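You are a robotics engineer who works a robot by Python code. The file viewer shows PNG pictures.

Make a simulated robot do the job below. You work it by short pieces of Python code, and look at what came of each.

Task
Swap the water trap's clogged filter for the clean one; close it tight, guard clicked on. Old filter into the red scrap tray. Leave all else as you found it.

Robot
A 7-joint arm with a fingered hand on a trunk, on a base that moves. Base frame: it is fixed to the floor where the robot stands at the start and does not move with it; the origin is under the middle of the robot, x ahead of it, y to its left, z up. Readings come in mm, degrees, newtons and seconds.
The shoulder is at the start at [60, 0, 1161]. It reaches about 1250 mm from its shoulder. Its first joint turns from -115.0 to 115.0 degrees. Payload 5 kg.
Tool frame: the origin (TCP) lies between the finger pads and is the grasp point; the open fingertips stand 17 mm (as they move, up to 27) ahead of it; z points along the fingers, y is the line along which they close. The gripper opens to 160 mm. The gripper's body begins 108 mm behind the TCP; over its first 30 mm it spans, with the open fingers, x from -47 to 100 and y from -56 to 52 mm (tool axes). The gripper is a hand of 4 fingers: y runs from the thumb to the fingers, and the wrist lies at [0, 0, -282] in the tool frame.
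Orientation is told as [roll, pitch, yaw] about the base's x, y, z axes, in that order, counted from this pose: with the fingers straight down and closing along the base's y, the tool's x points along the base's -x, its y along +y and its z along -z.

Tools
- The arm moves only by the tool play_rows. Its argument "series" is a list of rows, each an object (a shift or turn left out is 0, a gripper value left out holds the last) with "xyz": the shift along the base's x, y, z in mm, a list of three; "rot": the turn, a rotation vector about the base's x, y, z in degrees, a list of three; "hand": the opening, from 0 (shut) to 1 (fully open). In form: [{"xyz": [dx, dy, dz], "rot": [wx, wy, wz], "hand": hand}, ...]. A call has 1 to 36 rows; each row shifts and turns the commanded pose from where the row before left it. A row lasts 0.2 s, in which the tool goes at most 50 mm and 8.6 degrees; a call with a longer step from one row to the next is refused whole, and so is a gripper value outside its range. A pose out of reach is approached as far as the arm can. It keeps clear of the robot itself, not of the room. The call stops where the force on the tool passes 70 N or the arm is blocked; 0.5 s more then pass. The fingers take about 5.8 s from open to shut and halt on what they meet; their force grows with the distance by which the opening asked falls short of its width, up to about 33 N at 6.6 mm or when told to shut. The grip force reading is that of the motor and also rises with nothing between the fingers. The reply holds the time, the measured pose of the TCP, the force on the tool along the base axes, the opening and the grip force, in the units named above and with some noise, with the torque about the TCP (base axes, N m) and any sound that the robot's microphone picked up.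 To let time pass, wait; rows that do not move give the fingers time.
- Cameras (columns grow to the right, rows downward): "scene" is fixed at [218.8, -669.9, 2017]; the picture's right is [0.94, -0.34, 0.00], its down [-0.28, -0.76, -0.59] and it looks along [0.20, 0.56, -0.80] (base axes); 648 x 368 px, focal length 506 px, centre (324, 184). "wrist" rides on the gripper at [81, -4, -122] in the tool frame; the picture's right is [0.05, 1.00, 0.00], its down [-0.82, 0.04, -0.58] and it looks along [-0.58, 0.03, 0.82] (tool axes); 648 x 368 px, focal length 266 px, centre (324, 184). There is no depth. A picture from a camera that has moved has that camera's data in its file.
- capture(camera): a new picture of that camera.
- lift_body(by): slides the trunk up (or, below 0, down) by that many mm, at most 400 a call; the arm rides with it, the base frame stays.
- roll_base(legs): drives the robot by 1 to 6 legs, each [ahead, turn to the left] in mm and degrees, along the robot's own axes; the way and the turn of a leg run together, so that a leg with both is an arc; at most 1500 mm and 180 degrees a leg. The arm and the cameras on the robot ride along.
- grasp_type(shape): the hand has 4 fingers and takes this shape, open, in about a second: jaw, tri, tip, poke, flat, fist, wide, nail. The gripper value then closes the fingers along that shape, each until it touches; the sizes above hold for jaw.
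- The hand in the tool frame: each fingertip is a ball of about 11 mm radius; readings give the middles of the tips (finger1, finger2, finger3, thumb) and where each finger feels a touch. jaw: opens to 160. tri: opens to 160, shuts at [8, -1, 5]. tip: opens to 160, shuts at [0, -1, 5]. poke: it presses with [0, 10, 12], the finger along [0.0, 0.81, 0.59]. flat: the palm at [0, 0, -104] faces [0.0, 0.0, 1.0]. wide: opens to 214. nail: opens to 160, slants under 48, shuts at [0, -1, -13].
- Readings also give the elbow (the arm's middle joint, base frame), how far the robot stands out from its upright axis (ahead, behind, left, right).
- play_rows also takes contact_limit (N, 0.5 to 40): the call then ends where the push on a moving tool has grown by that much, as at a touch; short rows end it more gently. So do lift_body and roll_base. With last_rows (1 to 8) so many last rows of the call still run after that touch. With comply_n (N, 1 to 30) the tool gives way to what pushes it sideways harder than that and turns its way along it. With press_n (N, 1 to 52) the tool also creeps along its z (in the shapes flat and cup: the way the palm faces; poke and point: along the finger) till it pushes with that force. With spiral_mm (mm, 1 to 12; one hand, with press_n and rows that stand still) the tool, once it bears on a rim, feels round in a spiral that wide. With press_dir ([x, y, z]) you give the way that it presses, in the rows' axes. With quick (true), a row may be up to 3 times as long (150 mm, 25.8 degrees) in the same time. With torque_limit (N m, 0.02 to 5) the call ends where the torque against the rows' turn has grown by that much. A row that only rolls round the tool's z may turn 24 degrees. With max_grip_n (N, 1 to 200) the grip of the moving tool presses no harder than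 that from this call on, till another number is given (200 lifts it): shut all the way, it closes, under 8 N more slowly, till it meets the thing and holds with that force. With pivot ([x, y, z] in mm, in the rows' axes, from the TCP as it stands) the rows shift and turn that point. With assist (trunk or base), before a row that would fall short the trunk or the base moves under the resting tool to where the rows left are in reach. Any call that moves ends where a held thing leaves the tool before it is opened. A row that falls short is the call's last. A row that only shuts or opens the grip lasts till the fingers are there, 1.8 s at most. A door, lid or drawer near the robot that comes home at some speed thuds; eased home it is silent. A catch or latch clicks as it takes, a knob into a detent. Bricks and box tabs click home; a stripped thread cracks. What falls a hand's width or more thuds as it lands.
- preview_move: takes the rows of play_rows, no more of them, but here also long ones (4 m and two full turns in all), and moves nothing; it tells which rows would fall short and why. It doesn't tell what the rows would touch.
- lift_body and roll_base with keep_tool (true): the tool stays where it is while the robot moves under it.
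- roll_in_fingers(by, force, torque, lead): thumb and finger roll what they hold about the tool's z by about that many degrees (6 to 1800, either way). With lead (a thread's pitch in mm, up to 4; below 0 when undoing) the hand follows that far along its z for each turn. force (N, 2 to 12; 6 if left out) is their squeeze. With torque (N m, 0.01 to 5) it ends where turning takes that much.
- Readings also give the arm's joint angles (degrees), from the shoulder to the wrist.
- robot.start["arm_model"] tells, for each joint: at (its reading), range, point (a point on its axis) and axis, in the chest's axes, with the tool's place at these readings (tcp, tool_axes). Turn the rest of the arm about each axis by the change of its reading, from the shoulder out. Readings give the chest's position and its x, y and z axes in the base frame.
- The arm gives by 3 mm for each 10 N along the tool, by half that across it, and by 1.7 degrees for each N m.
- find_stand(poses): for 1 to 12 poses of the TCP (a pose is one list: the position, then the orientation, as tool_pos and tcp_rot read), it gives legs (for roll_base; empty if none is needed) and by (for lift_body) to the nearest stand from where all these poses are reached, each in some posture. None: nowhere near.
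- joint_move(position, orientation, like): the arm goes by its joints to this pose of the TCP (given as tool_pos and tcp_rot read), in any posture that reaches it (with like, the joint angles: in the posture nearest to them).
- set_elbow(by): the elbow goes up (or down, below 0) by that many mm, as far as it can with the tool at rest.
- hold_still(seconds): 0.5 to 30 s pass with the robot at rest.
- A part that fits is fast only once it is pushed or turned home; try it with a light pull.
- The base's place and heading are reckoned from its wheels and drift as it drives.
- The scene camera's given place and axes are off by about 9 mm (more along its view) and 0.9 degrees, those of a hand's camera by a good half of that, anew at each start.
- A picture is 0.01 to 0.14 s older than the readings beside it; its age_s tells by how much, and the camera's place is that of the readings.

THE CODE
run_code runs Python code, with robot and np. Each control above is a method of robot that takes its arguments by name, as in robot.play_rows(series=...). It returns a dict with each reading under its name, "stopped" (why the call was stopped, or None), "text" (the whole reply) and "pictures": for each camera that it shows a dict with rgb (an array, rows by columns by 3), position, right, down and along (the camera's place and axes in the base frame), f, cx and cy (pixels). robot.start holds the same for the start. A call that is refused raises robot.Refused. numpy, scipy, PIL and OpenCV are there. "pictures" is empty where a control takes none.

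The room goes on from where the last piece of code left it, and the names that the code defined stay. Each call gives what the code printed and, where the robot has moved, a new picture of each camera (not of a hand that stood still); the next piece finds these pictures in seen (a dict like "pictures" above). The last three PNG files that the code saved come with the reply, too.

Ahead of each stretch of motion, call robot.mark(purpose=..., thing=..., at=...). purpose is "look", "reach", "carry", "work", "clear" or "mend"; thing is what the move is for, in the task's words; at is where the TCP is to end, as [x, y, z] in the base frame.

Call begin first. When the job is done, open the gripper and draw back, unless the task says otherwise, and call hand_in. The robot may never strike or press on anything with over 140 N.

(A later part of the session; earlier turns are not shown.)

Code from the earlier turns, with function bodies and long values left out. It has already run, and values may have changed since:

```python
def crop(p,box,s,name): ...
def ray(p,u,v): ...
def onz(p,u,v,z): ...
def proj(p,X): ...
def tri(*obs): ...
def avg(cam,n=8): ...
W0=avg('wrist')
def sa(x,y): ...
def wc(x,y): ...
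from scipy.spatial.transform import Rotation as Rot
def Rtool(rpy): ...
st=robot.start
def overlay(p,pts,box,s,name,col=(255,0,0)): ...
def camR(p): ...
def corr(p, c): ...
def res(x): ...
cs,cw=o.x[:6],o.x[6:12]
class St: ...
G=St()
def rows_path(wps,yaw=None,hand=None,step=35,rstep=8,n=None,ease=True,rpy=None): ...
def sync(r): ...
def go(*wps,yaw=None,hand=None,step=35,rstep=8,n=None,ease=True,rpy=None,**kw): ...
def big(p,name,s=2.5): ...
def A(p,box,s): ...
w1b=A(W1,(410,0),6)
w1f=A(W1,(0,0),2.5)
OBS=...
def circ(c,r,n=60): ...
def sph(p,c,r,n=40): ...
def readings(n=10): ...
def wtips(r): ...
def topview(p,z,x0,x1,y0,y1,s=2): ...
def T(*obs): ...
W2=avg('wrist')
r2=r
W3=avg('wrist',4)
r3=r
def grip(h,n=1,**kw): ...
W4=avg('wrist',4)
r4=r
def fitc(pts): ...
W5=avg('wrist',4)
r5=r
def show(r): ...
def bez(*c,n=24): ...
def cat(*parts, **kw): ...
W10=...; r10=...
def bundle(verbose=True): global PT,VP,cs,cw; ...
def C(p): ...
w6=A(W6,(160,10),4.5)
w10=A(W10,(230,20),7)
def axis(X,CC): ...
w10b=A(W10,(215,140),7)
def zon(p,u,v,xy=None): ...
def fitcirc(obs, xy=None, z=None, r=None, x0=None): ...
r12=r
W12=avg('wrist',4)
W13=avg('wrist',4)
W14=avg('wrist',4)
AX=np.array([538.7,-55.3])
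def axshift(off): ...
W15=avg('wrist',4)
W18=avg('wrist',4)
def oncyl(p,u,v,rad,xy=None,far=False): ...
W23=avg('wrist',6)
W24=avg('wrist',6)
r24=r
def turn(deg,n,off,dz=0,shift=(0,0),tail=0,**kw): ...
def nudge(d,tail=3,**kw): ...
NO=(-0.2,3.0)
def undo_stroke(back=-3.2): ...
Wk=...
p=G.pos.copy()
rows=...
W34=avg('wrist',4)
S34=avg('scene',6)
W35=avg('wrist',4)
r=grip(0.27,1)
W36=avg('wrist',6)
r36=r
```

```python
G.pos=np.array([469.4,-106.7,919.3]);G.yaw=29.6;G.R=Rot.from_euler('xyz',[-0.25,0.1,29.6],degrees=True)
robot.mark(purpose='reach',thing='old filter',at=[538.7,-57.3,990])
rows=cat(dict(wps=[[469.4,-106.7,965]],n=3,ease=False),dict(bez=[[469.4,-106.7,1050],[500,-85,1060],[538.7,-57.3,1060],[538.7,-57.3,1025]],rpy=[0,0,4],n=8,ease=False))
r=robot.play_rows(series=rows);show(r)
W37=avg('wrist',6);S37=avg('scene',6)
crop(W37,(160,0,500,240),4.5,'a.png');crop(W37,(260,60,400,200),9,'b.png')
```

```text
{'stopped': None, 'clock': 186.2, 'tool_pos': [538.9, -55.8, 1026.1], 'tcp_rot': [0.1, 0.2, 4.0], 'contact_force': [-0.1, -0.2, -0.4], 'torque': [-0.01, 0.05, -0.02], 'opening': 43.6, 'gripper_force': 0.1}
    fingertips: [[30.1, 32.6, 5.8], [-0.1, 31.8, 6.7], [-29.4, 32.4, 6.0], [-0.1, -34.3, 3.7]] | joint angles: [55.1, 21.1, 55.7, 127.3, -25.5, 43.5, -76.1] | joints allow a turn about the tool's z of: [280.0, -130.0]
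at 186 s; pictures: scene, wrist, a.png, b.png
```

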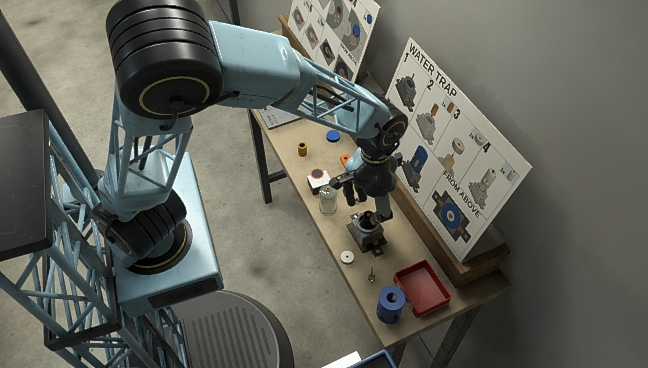

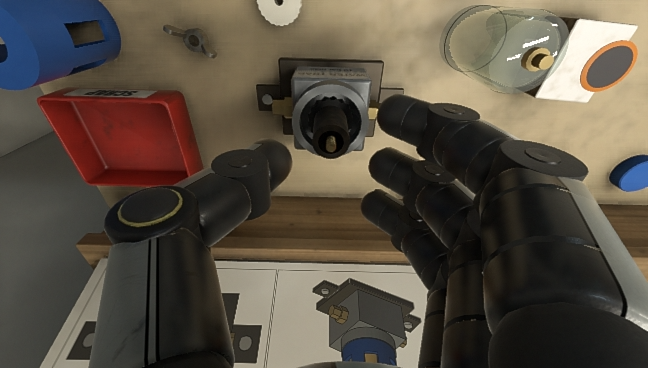

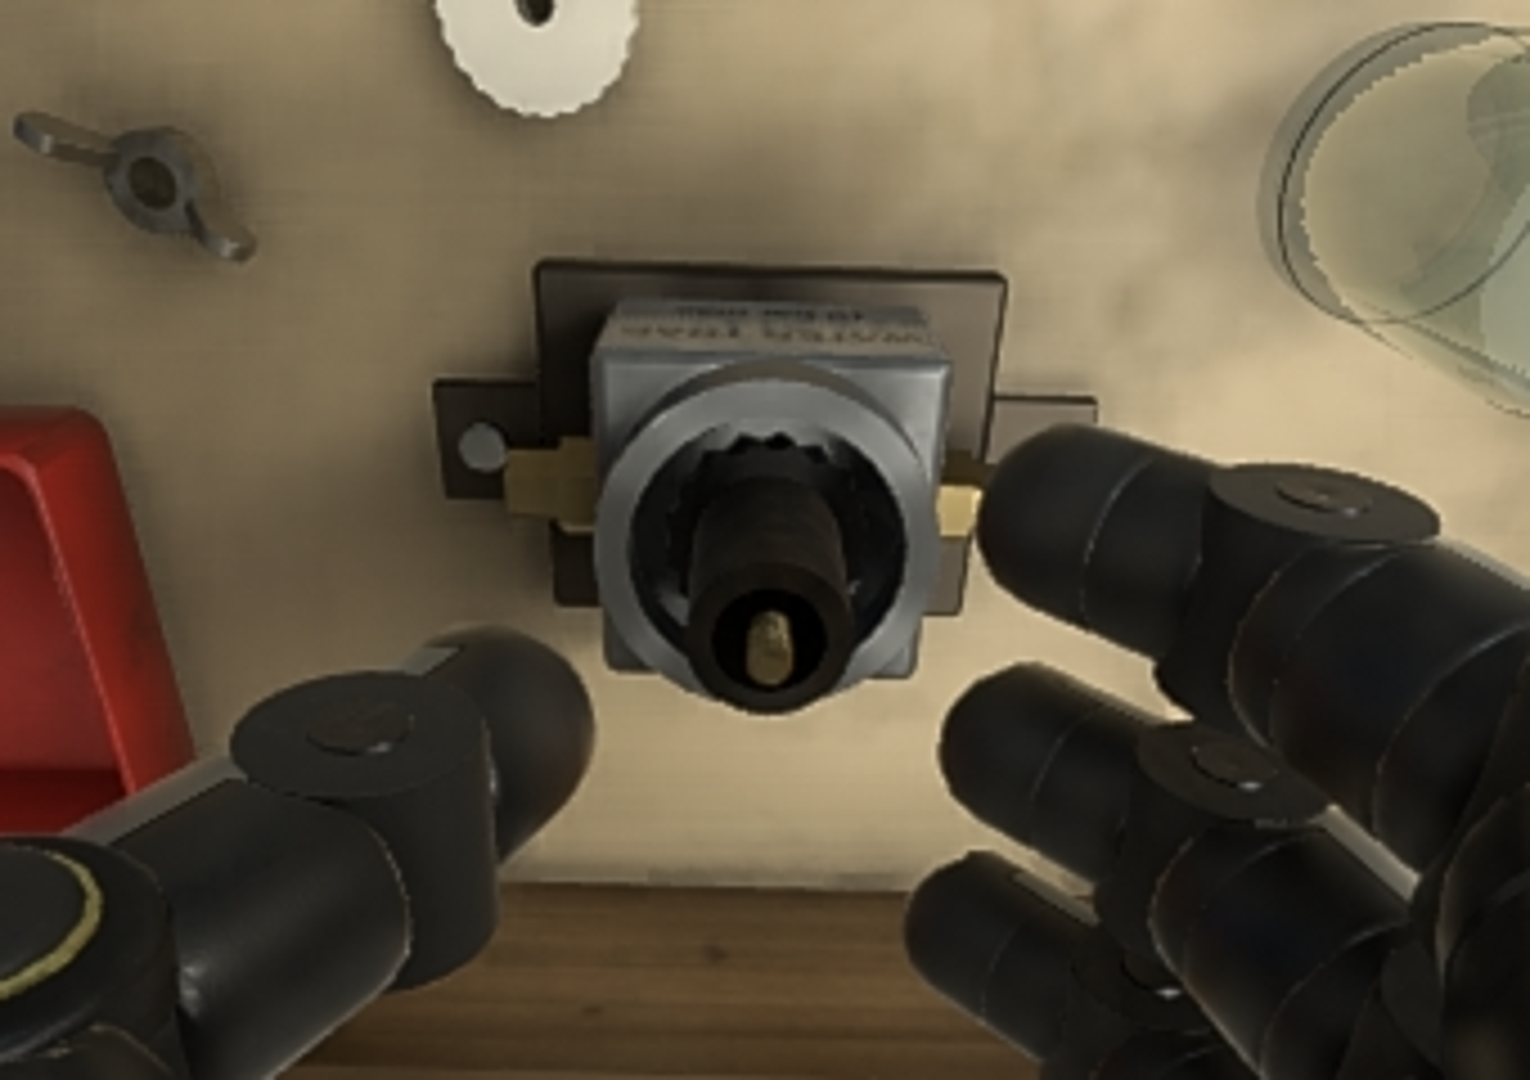

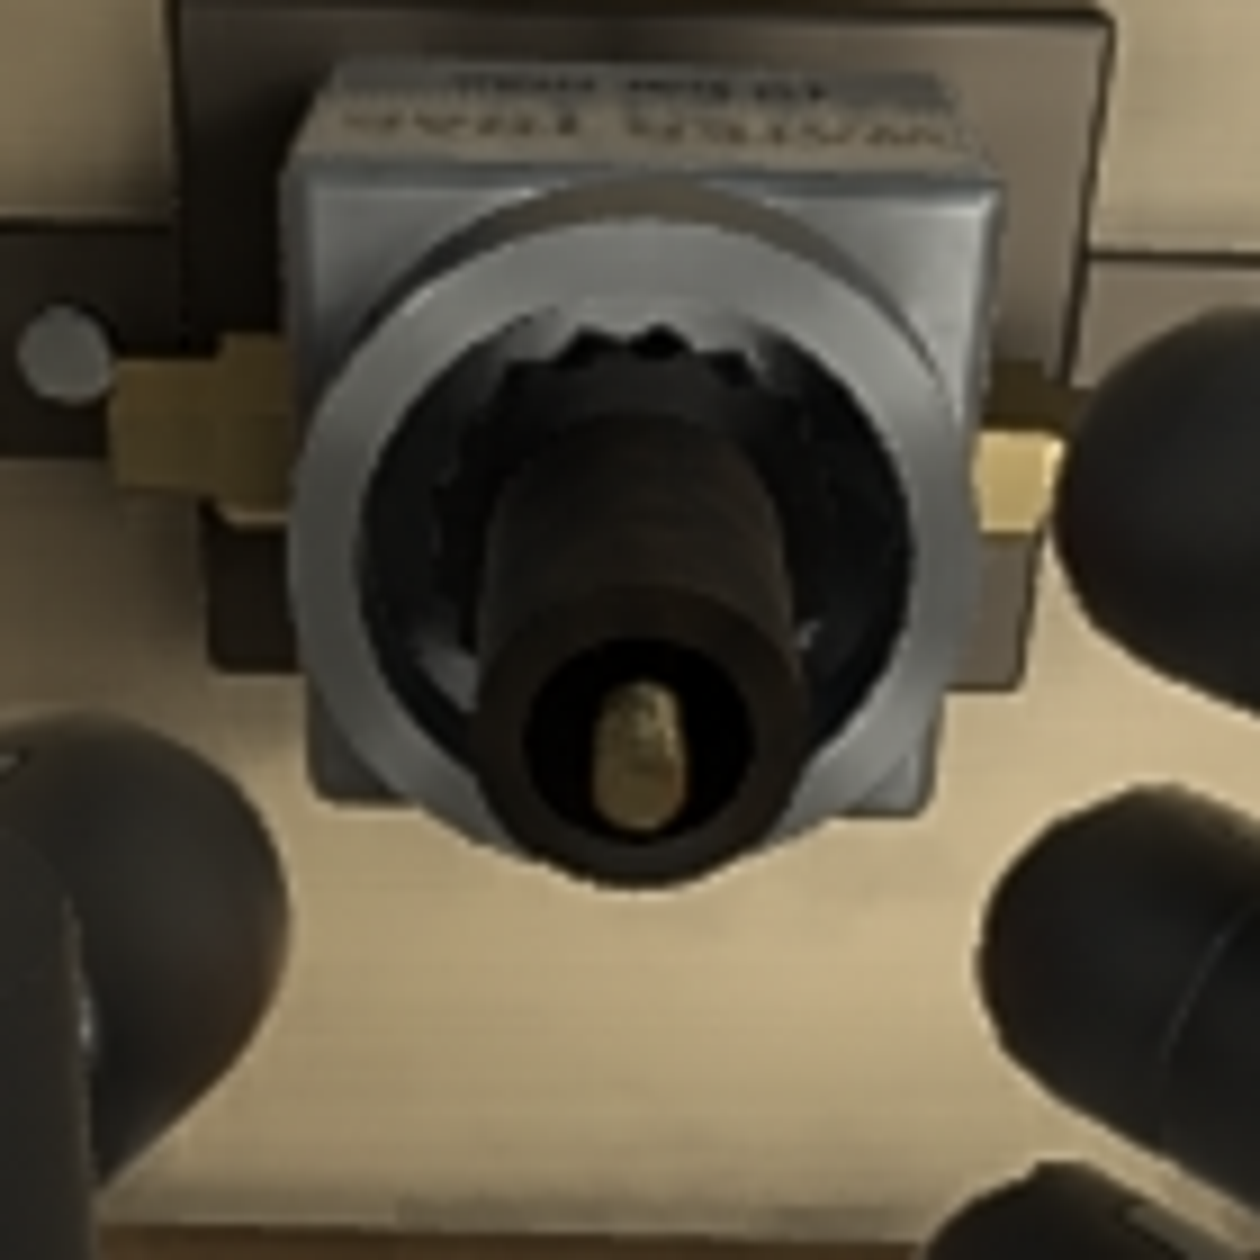

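```python
w13=A(W13,(160,30),4.5);w14=A(W14,(160,30),4.5);w15=A(W15,(160,0),3.5);w18=A(W18,(160,30),4.5);w24=A(W24,(160,10),4.5);w37=A(W37,(160,0),4.5);w37b=A(W37,(260,60),9);w23=A(W23,(0,0),2.5)
OBS['boltn']+=[w13(1045,135),w14(609,31),w24(477,415),w37(482,446),w23(478,352)]
OBS['boltf']+=[w15(575,91),w18(605,34),w24(1033,388),w23(730,341)]
OBS['pl1']+=[w15(432,184),w18(500,210),w24(984,212),w37(1008,280),w23(693,269)]
OBS['pl2']+=[w24(515,237),w37(533,270),w23(478,277)]
OBS['pl3']+=[w14(495,208),w24(562,562),w37(556,605)]
OBS['pl4']+=[w13(481,317),w15(740,139),w24(962,546),w37(961,614),w23(711,408)]
OBS['wing1']+=[w13(267,470),w24(1222,546),w23(832,410)]
OBS['wing2']+=[w13(1445,172),w24(144,183),w37(154,183),w23(302,258),w15(491,717)]
OBS['h2']+=[w13(29,529),w24(1431,621),w23(937,443)]
OBS['filt']+=[w23(1423,257)]
OBS['stud']=[w10(690,667),w13(791,570),w37b(640,790)]
OBS['foot']=[w10b(695,413),w1b(296,292),w6(1373,192)]
def ex2(X,CC): return np.r_[(X['stud'][:2]-X['drain'][:2])/.3,(X['foot'][:2]-X['bxc'][:2])/.3,(X['foot'][2]-900.5)/.5]
EXTRA=[axis,ex2]
bundle(False)
for k in ['filt','drain','stud','gtop','pl1','h1','foot']: print(k,PT[k])
print('old filter top',fitcirc([w37b(640,890),w37b(474,740),w37b(808,735),w37b(640,582)],AX), zon(*w37b(640,742)))
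print('old filter foot',oncyl(*w37b(635,410),12.5))
print('collar',fitcirc([w37b(640,217),w37b(287,560),w37b(980,560)],AX))
s37=A(S37,(0,0),1)
for n,o in [('rear left',[sa(728,703),wc(1112,768),w1f(582,340)]),('rear right',[sa(855,882),wc(1313,760),w1f(378,366),w23(148,541)]),('front left',[sa(572,772),w1f(527,197),w23(272,378)]),('front right',[sa(690,975),w1f(303,207),w23(20,391)])]: print(n,T(*o))
```

```text
63.070605155320834 [-3.23 -1.32 30.28  0.7  -0.62 -0.27] [-2.95  2.59  0.49 -0.34 -0.26 -0.58] [0.5  1.13 1.55 0.12 0.16 0.22]
filt [470.96 255.64 935.45]
drain [ 538.79  -55.34 1044.32]
stud [538.47 -55.31 999.18]
gtop [ 538.7   -55.28 1037.97]
pl1 [500.76 -14.93 907.44]
h1 [576.49 188.87 909.38]
foot [505.48 106.44 900.46]
old filter top (array([538.7, -55.3]), np.float64(990.97), np.float64(12.3), np.float64(0.26)) [538.68 -55.21 990.9 ]
old filter foot [526.31 -56.92 955.84]
collar (array([538.7, -55.3]), np.float64(959.83), np.float64(28.89), np.float64(0.08))
rear left (array([ 635. , -182.8,  921.6]), [3.0, 6.8, 8.1])
rear right (array([ 646. , -287.2,  932.2]), [1.1, 0.8, 0.5, 0.6])
front left (array([ 551.9, -191.3,  925.8]), [0.2, 0.6, 0.4])
front right (array([ 561.7, -299.8,  928. ]), [2.2, 1.0, 1.6])
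at 186 s; pictures: none, as the robot has not moved
```

```python
r=go([538.7,-57.6,988],step=20,hand=0.23)
W38=avg('wrist',6);r38=r
r=grip(0.07,2,max_grip_n=8)
W39=avg('wrist',4);r39=r
robot.mark(purpose='carry',thing='old filter',at=[608,-242,940])
r=go(G.pos+[0,0,12],step=4,ease=False,contact_limit=8)
W40=avg('wrist',4)
crop(W38,(240,60,420,220),6,'a.png');crop(W39,(240,60,420,220),6,'b.png');crop(W40,(240,60,420,220),6,'c.png')
```

```text
{'stopped': None, 'clock': 187.2, 'tool_pos': [537.1, -56.8, 987.1], 'tcp_rot': [0.1, 0.2, 4.1], 'contact_force': [-0.1, 0.0, 0.0], 'torque': [0.01, -0.02, 0.02], 'opening': 35.7, 'gripper_force': 0.0}
    fingertips: [[30.4, 28.3, 5.0], [0.6, 29.2, 6.1], [-30.2, 27.8, 6.3], [0.0, -29.5, 4.9]] | joint angles: [51.6, 24.8, 52.2, 128.7, -31.0, 40.0, -71.4] | joints allow a turn about the tool's z of: [330.0, -130.0]
{'stopped': None, 'clock': 188.6, 'tool_pos': [537.3, -56.5, 986.9], 'tcp_rot': [0.1, 0.2, 4.1], 'contact_force': [-0.4, 0.1, -0.6], 'torque': [0.01, 0.01, 0.01], 'opening': 20.7, 'gripper_force': 7.9}
    mean force: [-0.1, -0.05, 0.26] | fingertips: [[29.7, 18.2, 5.4], [0.1, 23.2, 5.8], [-29.7, 17.5, 5.3], [-1.1, -20.7, 2.7]] | touch: [-, [-0.9, 15.3, 6.2], -, [-2.2, -9.7, 4.2]] | joint angles: [51.5, 24.8, 52.2, 128.7, -31.0, 39.9, -71.3] | joints allow a turn about the tool's z of: [330.0, -130.0]
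{'stopped': None, 'clock': 189.6, 'tool_pos': [537.4, -57.6, 1000.2], 'tcp_rot': [0.1, 0.1, 4.1], 'contact_force': [-0.6, 0.1, -0.6], 'torque': [0.0, -0.04, 0.0], 'opening': 20.6, 'gripper_force': 8.4}
    fingertips: [[29.4, 17.2, 5.4], [0.1, 23.2, 5.8], [-29.5, 16.7, 5.6], [-1.1, -20.7, 2.7]] | touch: [-, [-0.8, 14.5, 5.9], -, [-2.4, -10.1, 4.6]] | joint angles: [52.8, 23.7, 53.5, 128.3, -29.3, 41.0, -72.8] | joints allow a turn about the tool's z of: [330.0, -130.0]
at 190 s; pictures: scene, wrist, a.png, b.png, c.png
```

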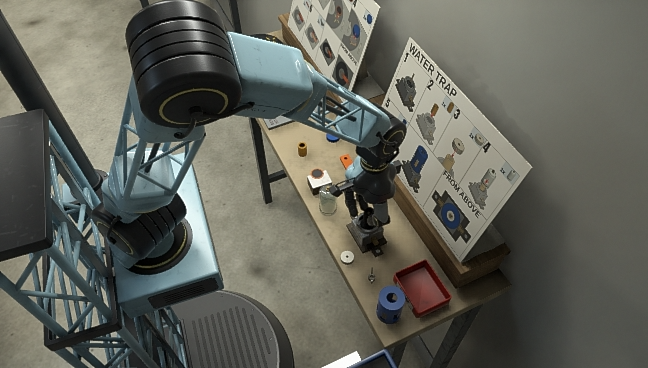

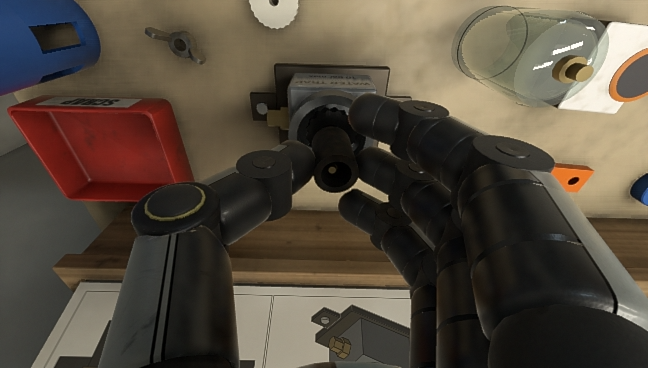

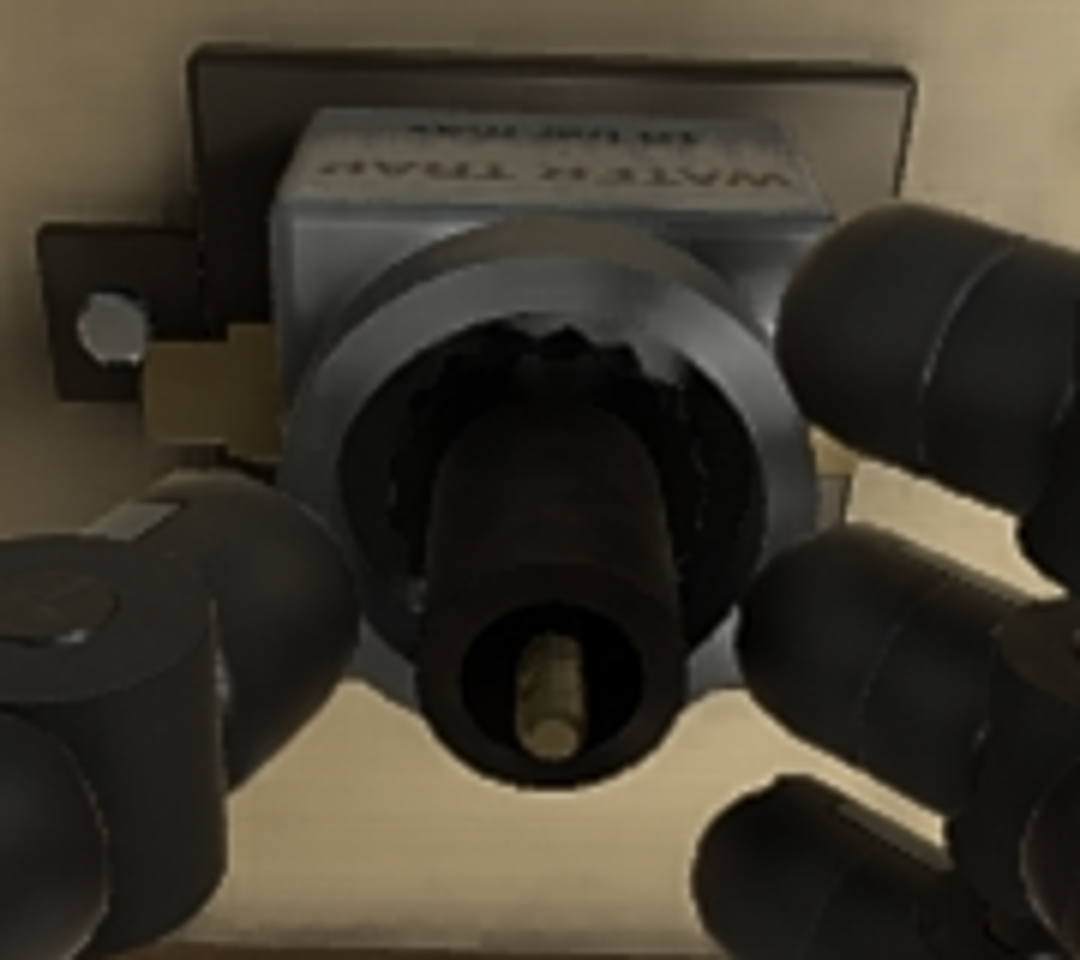

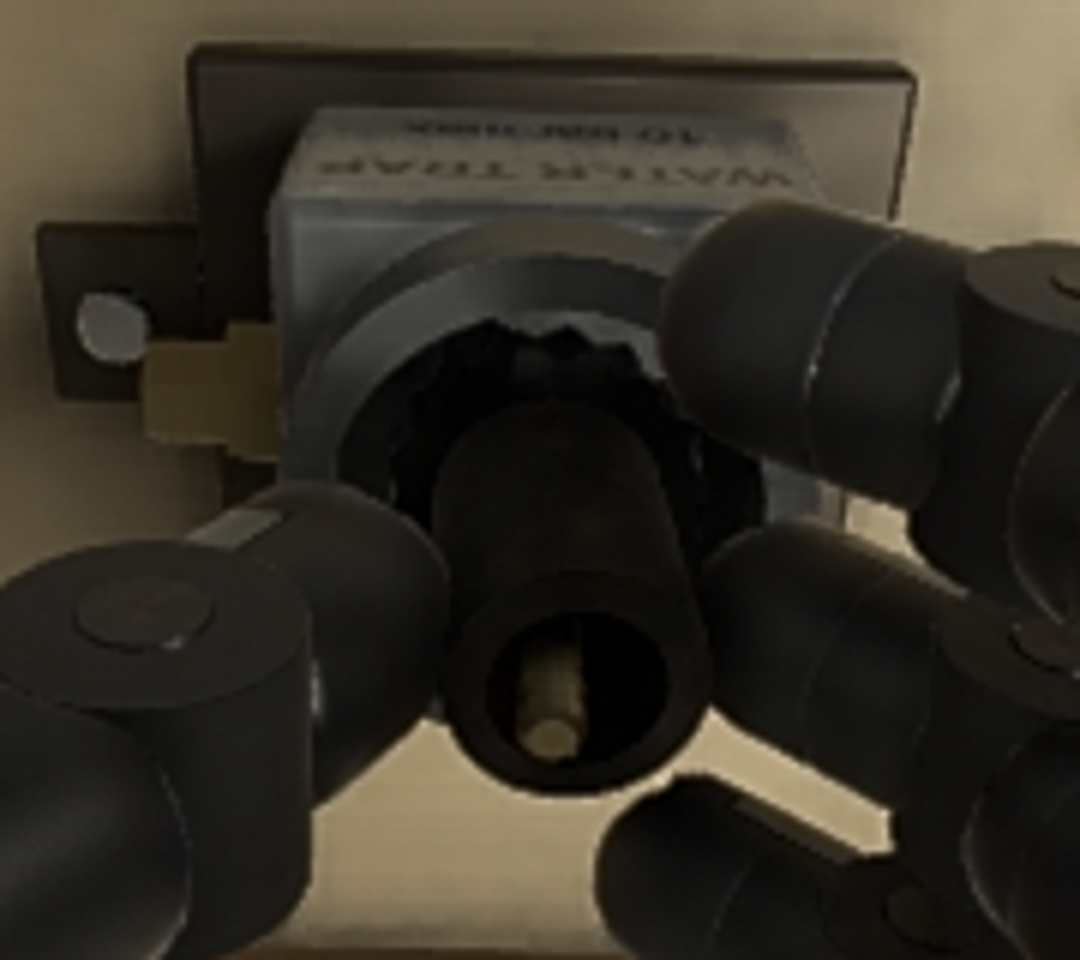

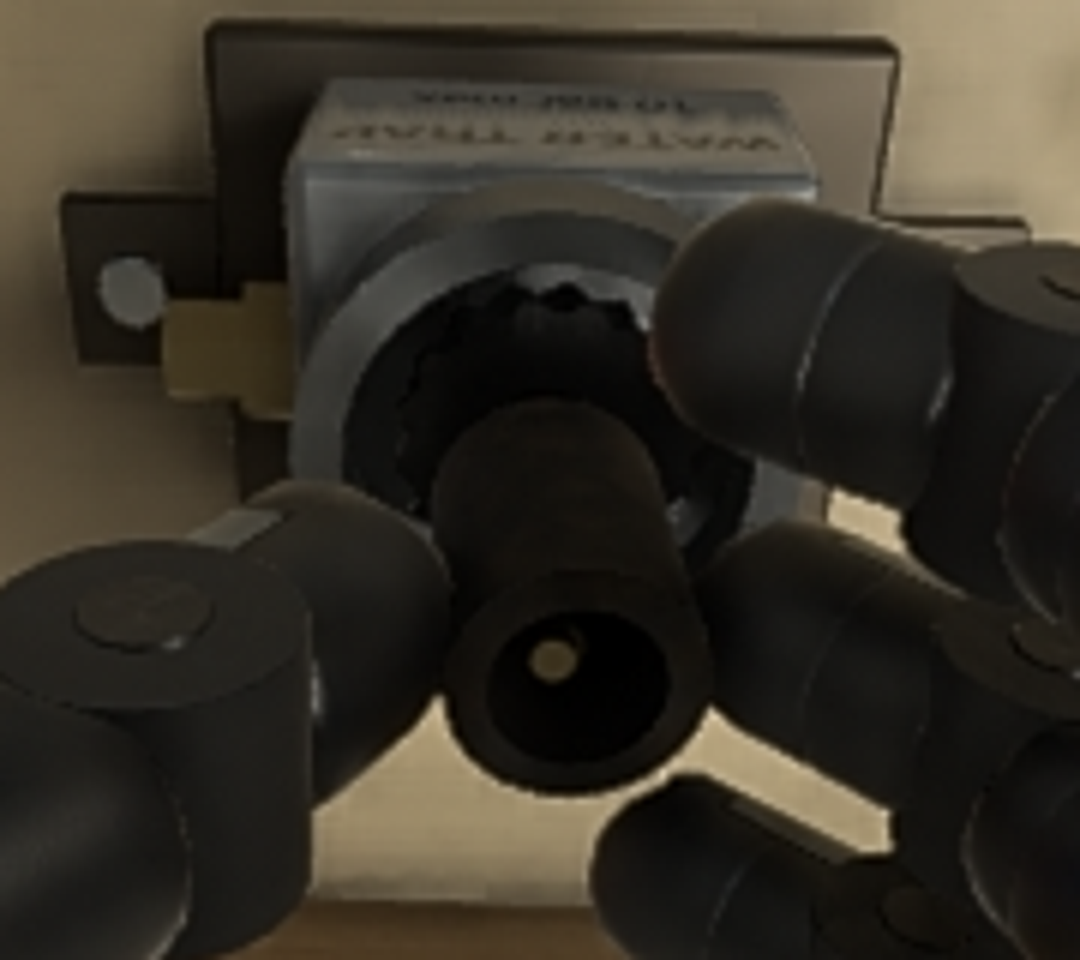

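```python
p=G.pos.copy()
rows=cat(dict(wps=[[p[0],p[1],1042]],n=3,ease=False),dict(bez=[[p[0]+3,p[1]-8,1075],[600,-242,1080],[606,-242,1020],[608,-242,958]],rpy=[0,-18,5],step=38))
pv=robot.preview_move(series=rows)['text'];print(pv)
r=robot.play_rows(series=rows);show(r)
W41=avg('wrist',4);big(W41,'a.png')
```

```text
every row is in reach
fingertips at the last pose, as now bent (base frame): [[579.0, -227.0, 944.0], [607.0, -219.0, 952.0], [636.0, -222.0, 962.0], [610.0, -263.0, 955.0]]
{'stopped': None, 'clock': 192.7, 'tool_pos': [605.5, -243.0, 958.3], 'tcp_rot': [0.0, -18.1, 4.9], 'contact_force': [0.1, -0.1, -0.8], 'torque': [0.01, -0.01, 0.01], 'opening': 20.7, 'gripper_force': 8.4}
    fingertips: [[29.4, 17.2, 5.4], [0.1, 23.2, 5.8], [-29.5, 16.7, 5.6], [-1.1, -20.7, 2.7]] | touch: [-, [-0.1, 14.0, 5.9], -, [-2.2, -10.5, 3.4]] | joint angles: [65.7, 31.8, 44.7, 124.2, -37.0, 20.0, -89.8] | joints allow a turn about the tool's z of: [350.0, -110.0]
at 193 s; pictures: scene, wrist, a.png
```

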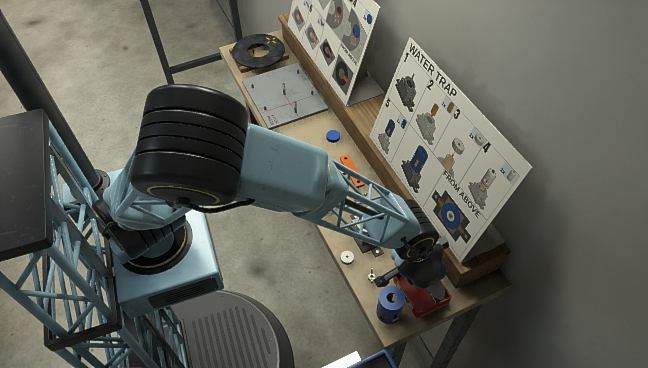

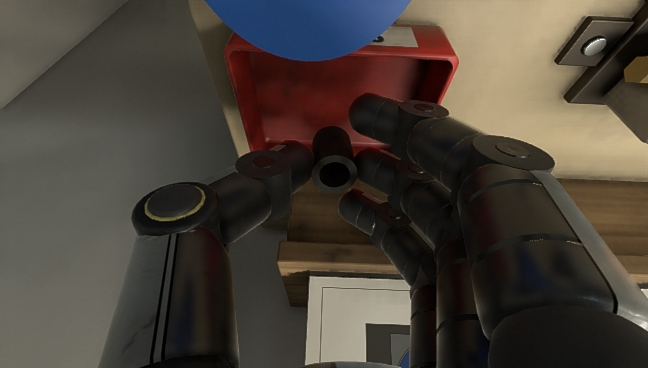

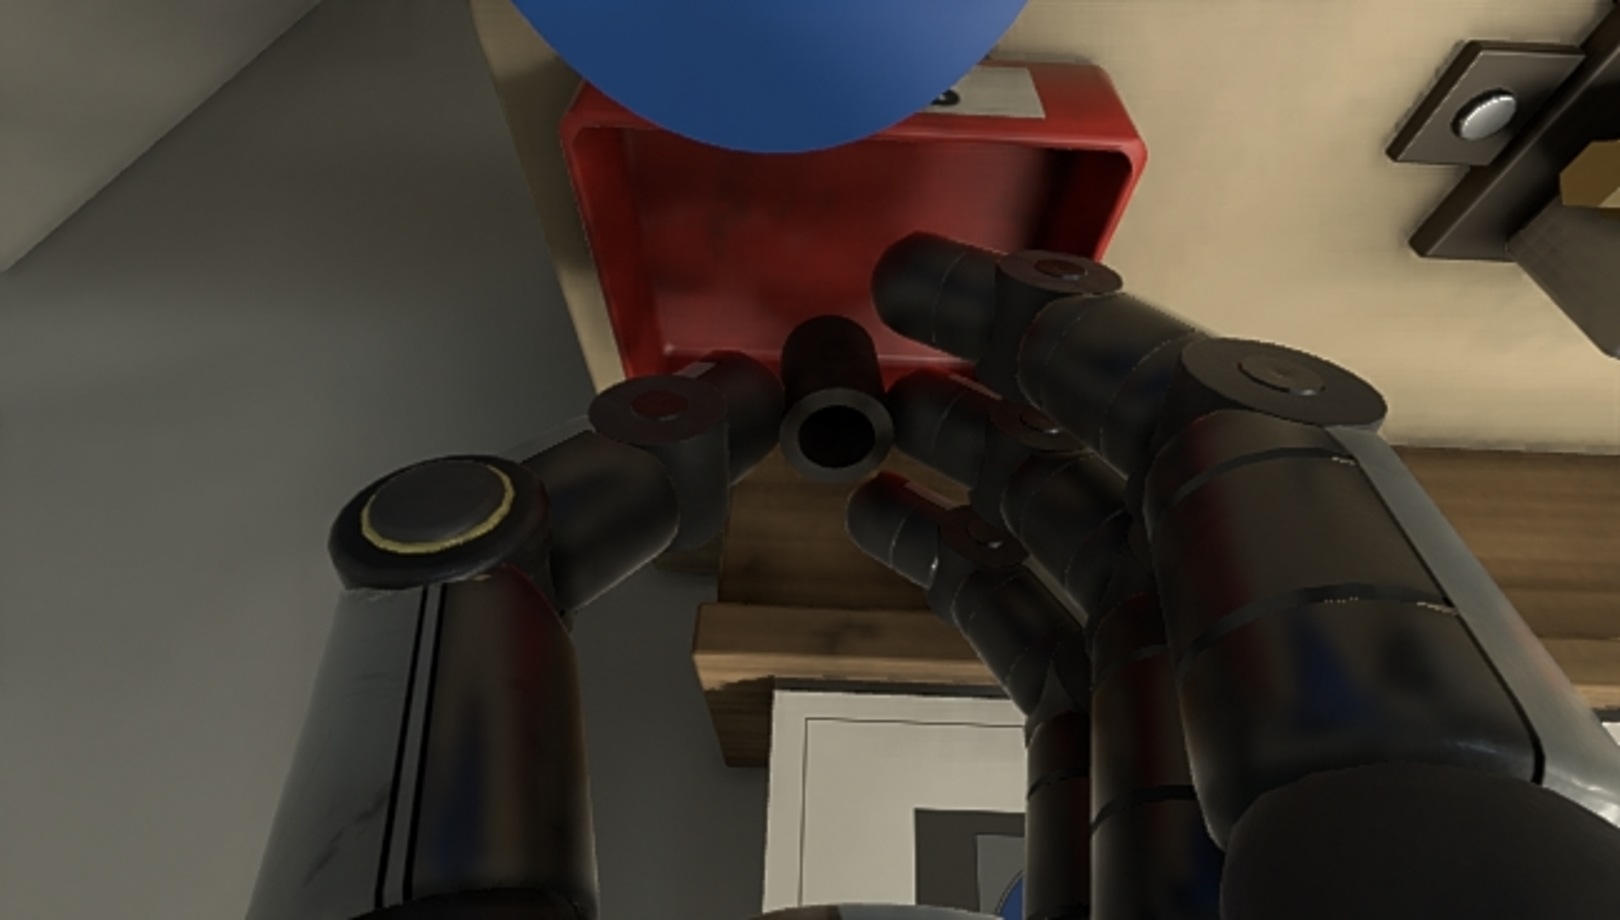

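```python
r=go([606,-245,941],step=3,ease=False,contact_limit=2.5)
robot.mark(purpose='clear',thing='old filter',at=[595,-240,1020])
r=grip(0.215,1)
W42=avg('wrist',4);crop(W42,(160,10,500,250),4,'a.png')
```

```text
{'stopped': None, 'clock': 194.2, 'tool_pos': [605.9, -244.7, 940.6], 'tcp_rot': [0.0, -18.1, 4.8], 'contact_force': [0.5, -1.2, -0.2], 'torque': [0.01, 0.0, 0.0], 'opening': 20.7, 'gripper_force': 7.7}
    fingertips: [[29.4, 17.2, 5.4], [0.1, 23.2, 5.8], [-29.5, 16.7, 5.6], [-1.1, -20.7, 2.7]] | touch: [-, [-1.4, 13.5, 5.9], -, [-1.4, -10.8, 4.3]] | joint angles: [63.8, 32.9, 42.0, 124.4, -38.6, 18.0, -88.7] | joints allow a turn about the tool's z of: [360.0, -110.0]
{'stopped': None, 'clock': 195.8, 'tool_pos': [605.8, -244.4, 941.0], 'tcp_rot': [0.0, -18.1, 4.9], 'contact_force': [0.6, -0.7, -0.2], 'torque': [0.01, 0.0, 0.03], 'opening': 34.8, 'gripper_force': 0.1}
    mean force: [-0.01, -0.1, -0.1] | fingertips: [[29.4, 27.7, 6.5], [-0.2, 28.0, 6.7], [-29.9, 27.1, 6.7], [0.2, -29.9, 4.3]] | joint angles: [63.8, 32.8, 42.0, 124.4, -38.6, 18.0, -88.7] | joints allow a turn about the tool's z of: [360.0, -110.0]
at 196 s; pictures: scene, wrist, a.png
```

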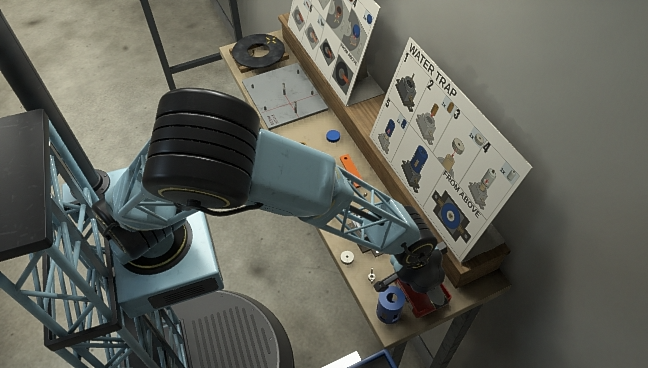

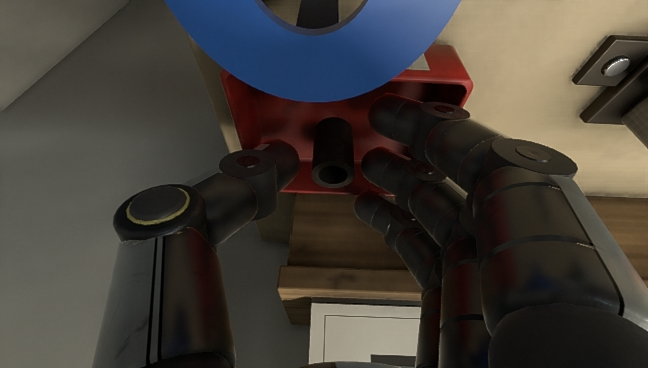

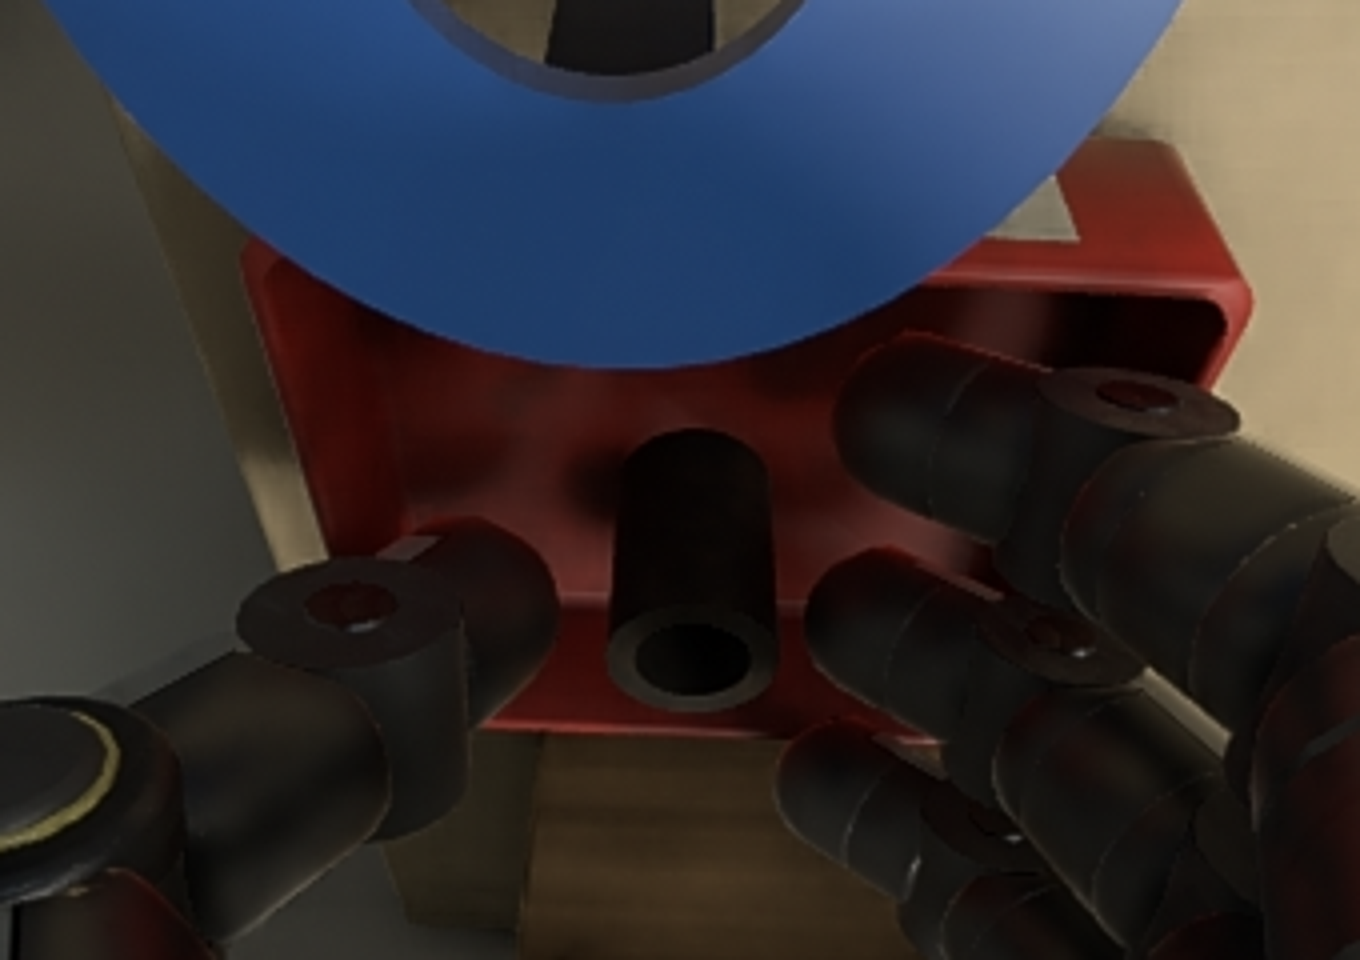

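```python
robot.mark(purpose='reach',thing='clean filter',at=[471,253.5,930])
rows=cat(dict(wps=[[603,-245,985]],n=2,ease=False),dict(bez=[[595,-240,1070],[570,-170,1060],[540,-55,1060]],rpy=[0,0,4],hand=0.27,n=7,ease=False))
r=robot.play_rows(series=rows);show(r)
W43=avg('wrist',8)
r=go(*bez([490,150,1070],[471,253.5,1060],[471,253.5,975]),step=45)
W44=avg('wrist',6);S44=avg('scene',6);r44=r
def bright(p,g=0.55):
    q=dict(p);q['rgb']=(255*(p['rgb']/255.)**g).astype(np.uint8);return q
crop(bright(W43),(270,50,390,170),9,'a.png');crop(W44,(240,60,420,220),7,'b.png');crop(S44,(320,180,470,330),7,'c.png')
```

```text
{'stopped': None, 'clock': 198.2, 'tool_pos': [541.3, -54.6, 1059.5], 'tcp_rot': [0.0, 0.1, 3.9], 'contact_force': [-0.1, 0.7, 0.6], 'torque': [0.0, 0.03, 0.01], 'opening': 43.4, 'gripper_force': 0.2}
    fingertips: [[30.1, 32.1, 5.8], [0.2, 32.3, 7.6], [-30.4, 32.1, 5.6], [-0.3, -33.8, 4.7]] | joint angles: [58.8, 18.5, 59.9, 125.5, -22.2, 47.1, -78.8] | joints allow a turn about the tool's z of: [270.0, -140.0]
{'stopped': None, 'clock': 200.8, 'tool_pos': [470.1, 252.8, 975.2], 'tcp_rot': [0.0, 0.2, 3.9], 'contact_force': [0.0, -0.7, -0.1], 'torque': [0.01, 0.0, -0.03], 'opening': 43.4, 'gripper_force': 0.0}
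    fingertips: [[30.1, 32.1, 5.8], [0.2, 32.3, 7.6], [-30.4, 32.1, 5.6], [-0.3, -33.8, 4.7]] | joint angles: [12.6, 26.6, 51.8, 128.9, -34.0, 39.1, -30.4] | joints allow a turn about the tool's z of: [300.0, -170.0]
at 201 s; pictures: scene, wrist, a.png, b.png, c.png
```

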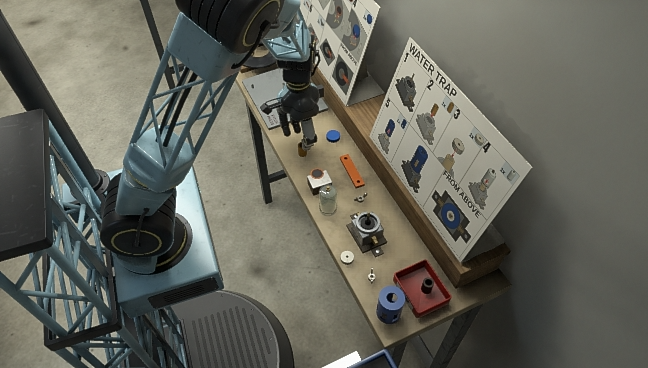

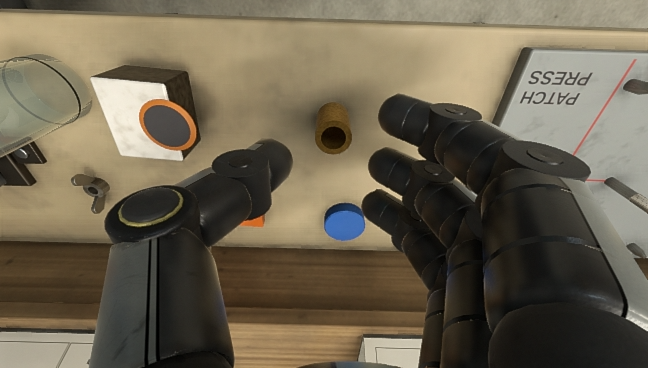

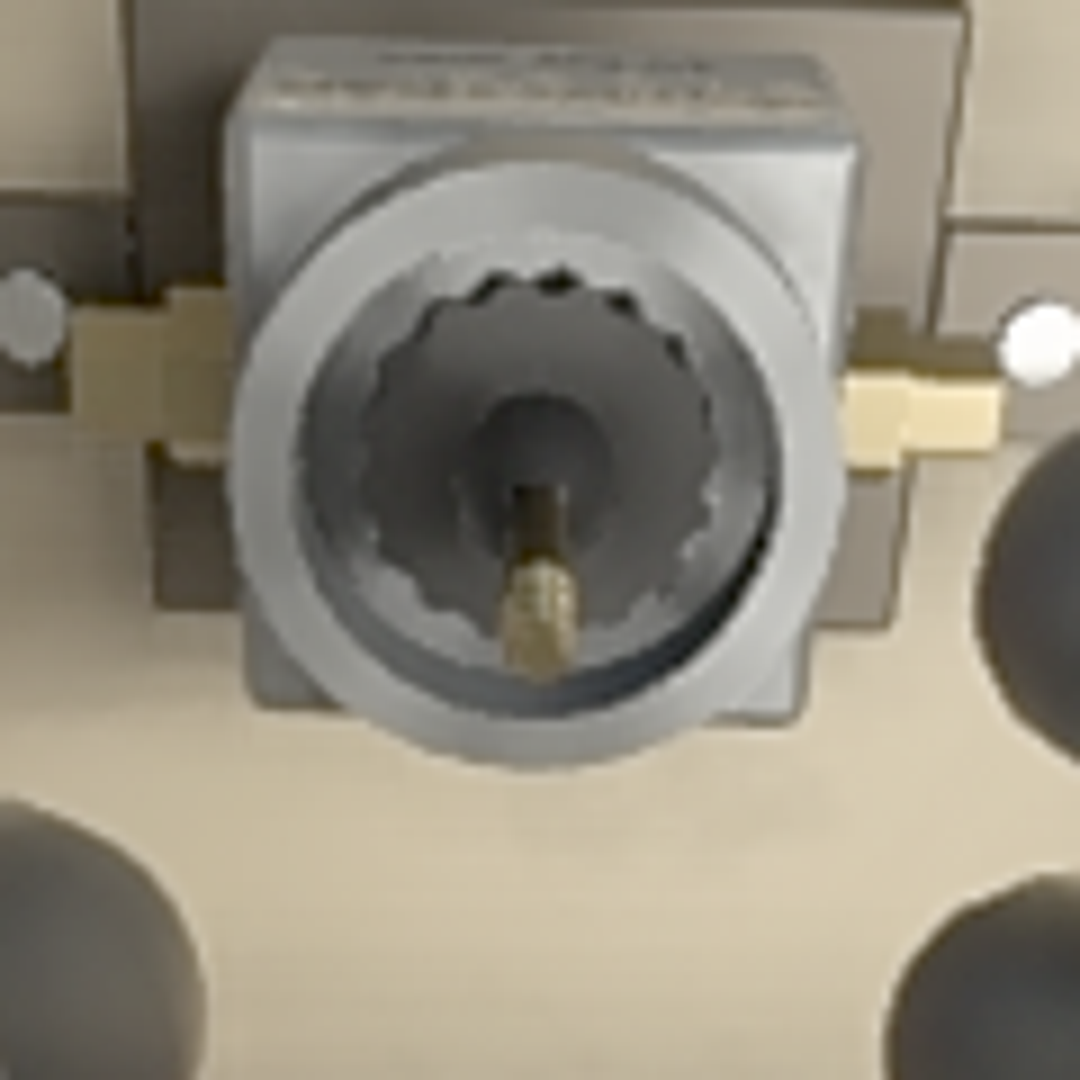

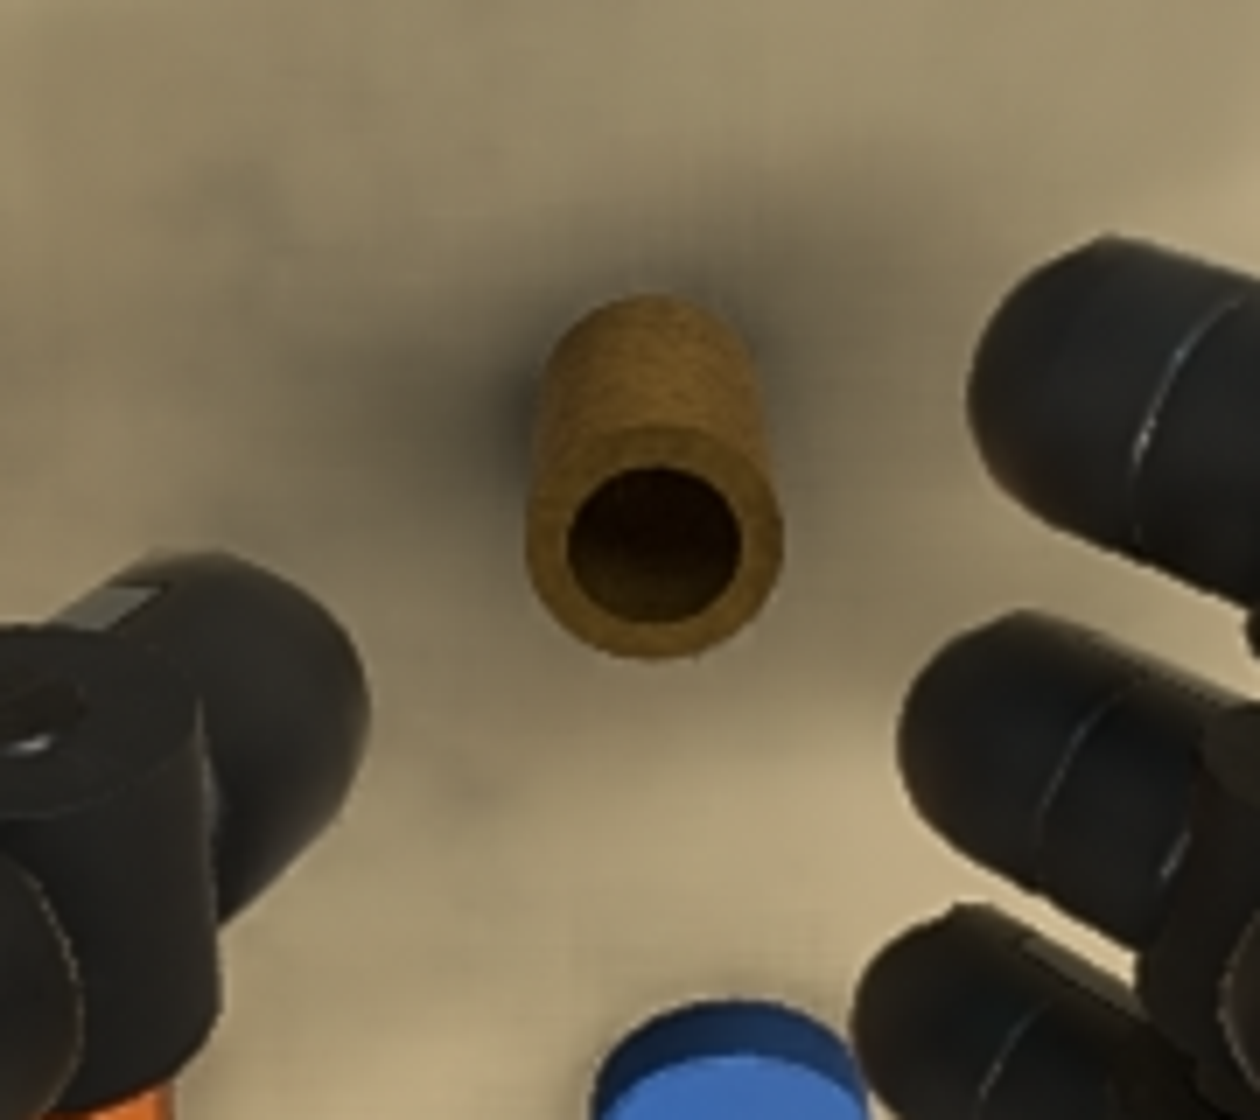

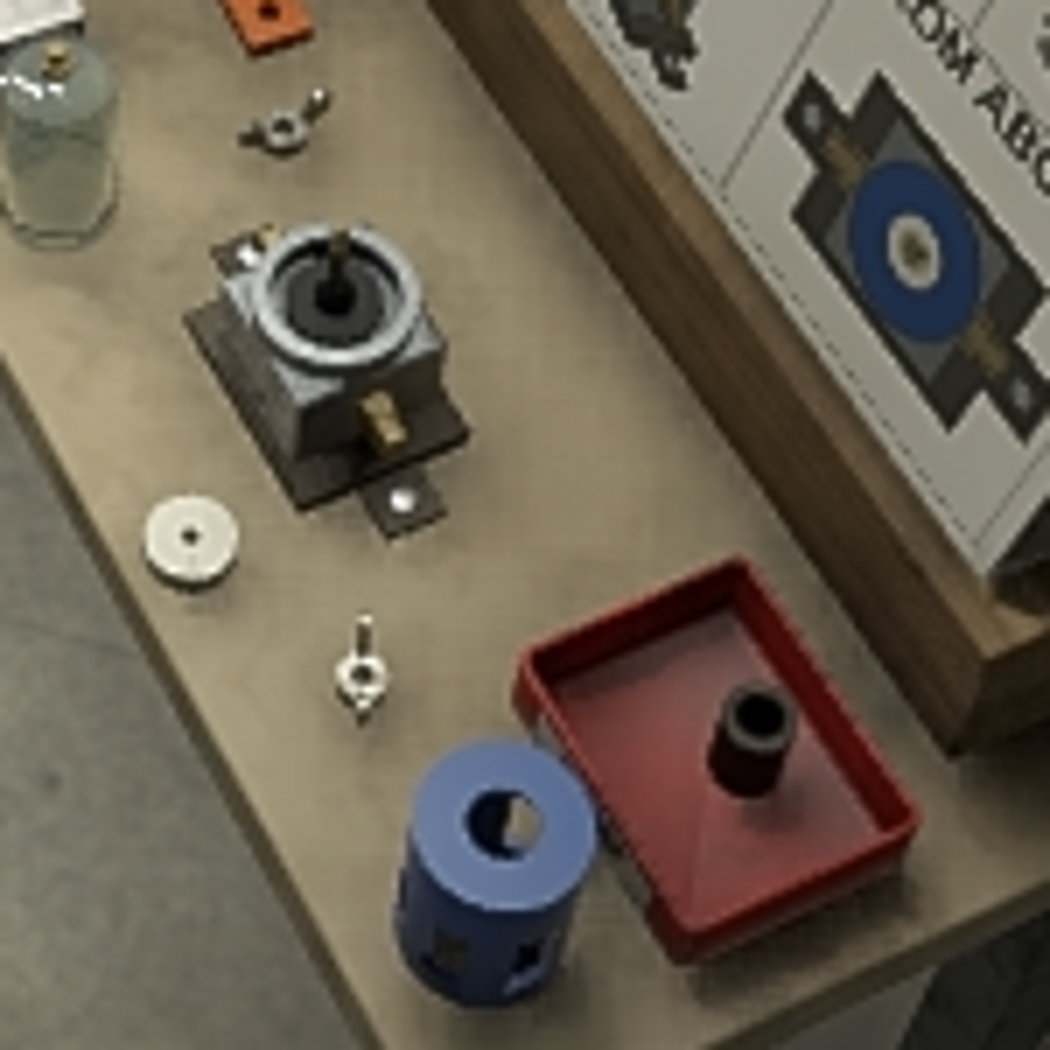

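```python
L=[]
for p,rr in [(W0,st),(W2,r2),(W3,r3),(W4,r4),(W5,r5),(W10,r10),(W12,r12),(W24,r24),(W36,r36),(W38,r38),(W39,r39),(W44,r44)]:
    R=Rtool(rr['tcp_rot']);L.append(np.r_[R.T@(p['position']-rr['tool_pos']),(R.T@camR(p)).ravel()])
L=np.array(L);print(L[:,:3].T,L.mean(0)[:3])
Rm=Rot.from_matrix(L.mean(0)[3:].reshape(3,3)).as_matrix()
CT0=dict(position=L.mean(0)[:3],right=Rm[:,0],down=Rm[:,1],along=Rm[:,2],f=W0['f'],cx=324.,cy=184.)
CT=corr(CT0,cw);print(CT['position'])
w44=A(W44,(240,60),7)
print(onz(C(W44),*w44(654,548)[1:],935.5),onz(CT,*w44(654,548)[1:],975.2-935.5))
print(fitcirc([w44(654,660),w44(526,545),w44(783,540),w44(654,425)],r=12.3,x0=935))
w38=A(W38,(240,60),6);print('old in tool',onz(CT,*w38(552,683)[1:],987-991), onz(CT,*w38(577,690)[1:],987-991.5))
w43=A(W43,(270,50),9);print('spigot',fitcirc([w43(540,393),w43(472,460),w43(610,460)],AX,x0=958))
```

```text
[[  81.2    80.52   79.7    80.8    80.8    80.33   79.79   80.79   79.48
    81.11   81.21   80.12]
 [  -4.6    -3.     -3.9    -3.09   -5.7    -3.58   -4.66   -4.72   -4.28
    -3.52   -3.52   -3.09]
 [-122.6  -123.66 -122.3  -120.81 -120.8  -121.44 -123.21 -121.32 -122.24
  -125.22 -125.12 -123.02]] [  80.49   -3.97 -122.65]
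[  77.94   -6.8  -123.74]
[471.63 256.37 935.5 ] [-0.9  2.5 39.7]
(array([471.09, 256.31]), np.float64(936.46), 12.3, np.float64(0.0))
old in tool [-0.78  0.88 -4.  ] [-1.05  3.14 -4.5 ]
spigot (array([538.7, -55.3]), np.float64(950.48), np.float64(6.72), np.float64(0.66))
at 201 s; pictures: none, as the robot has not moved
```

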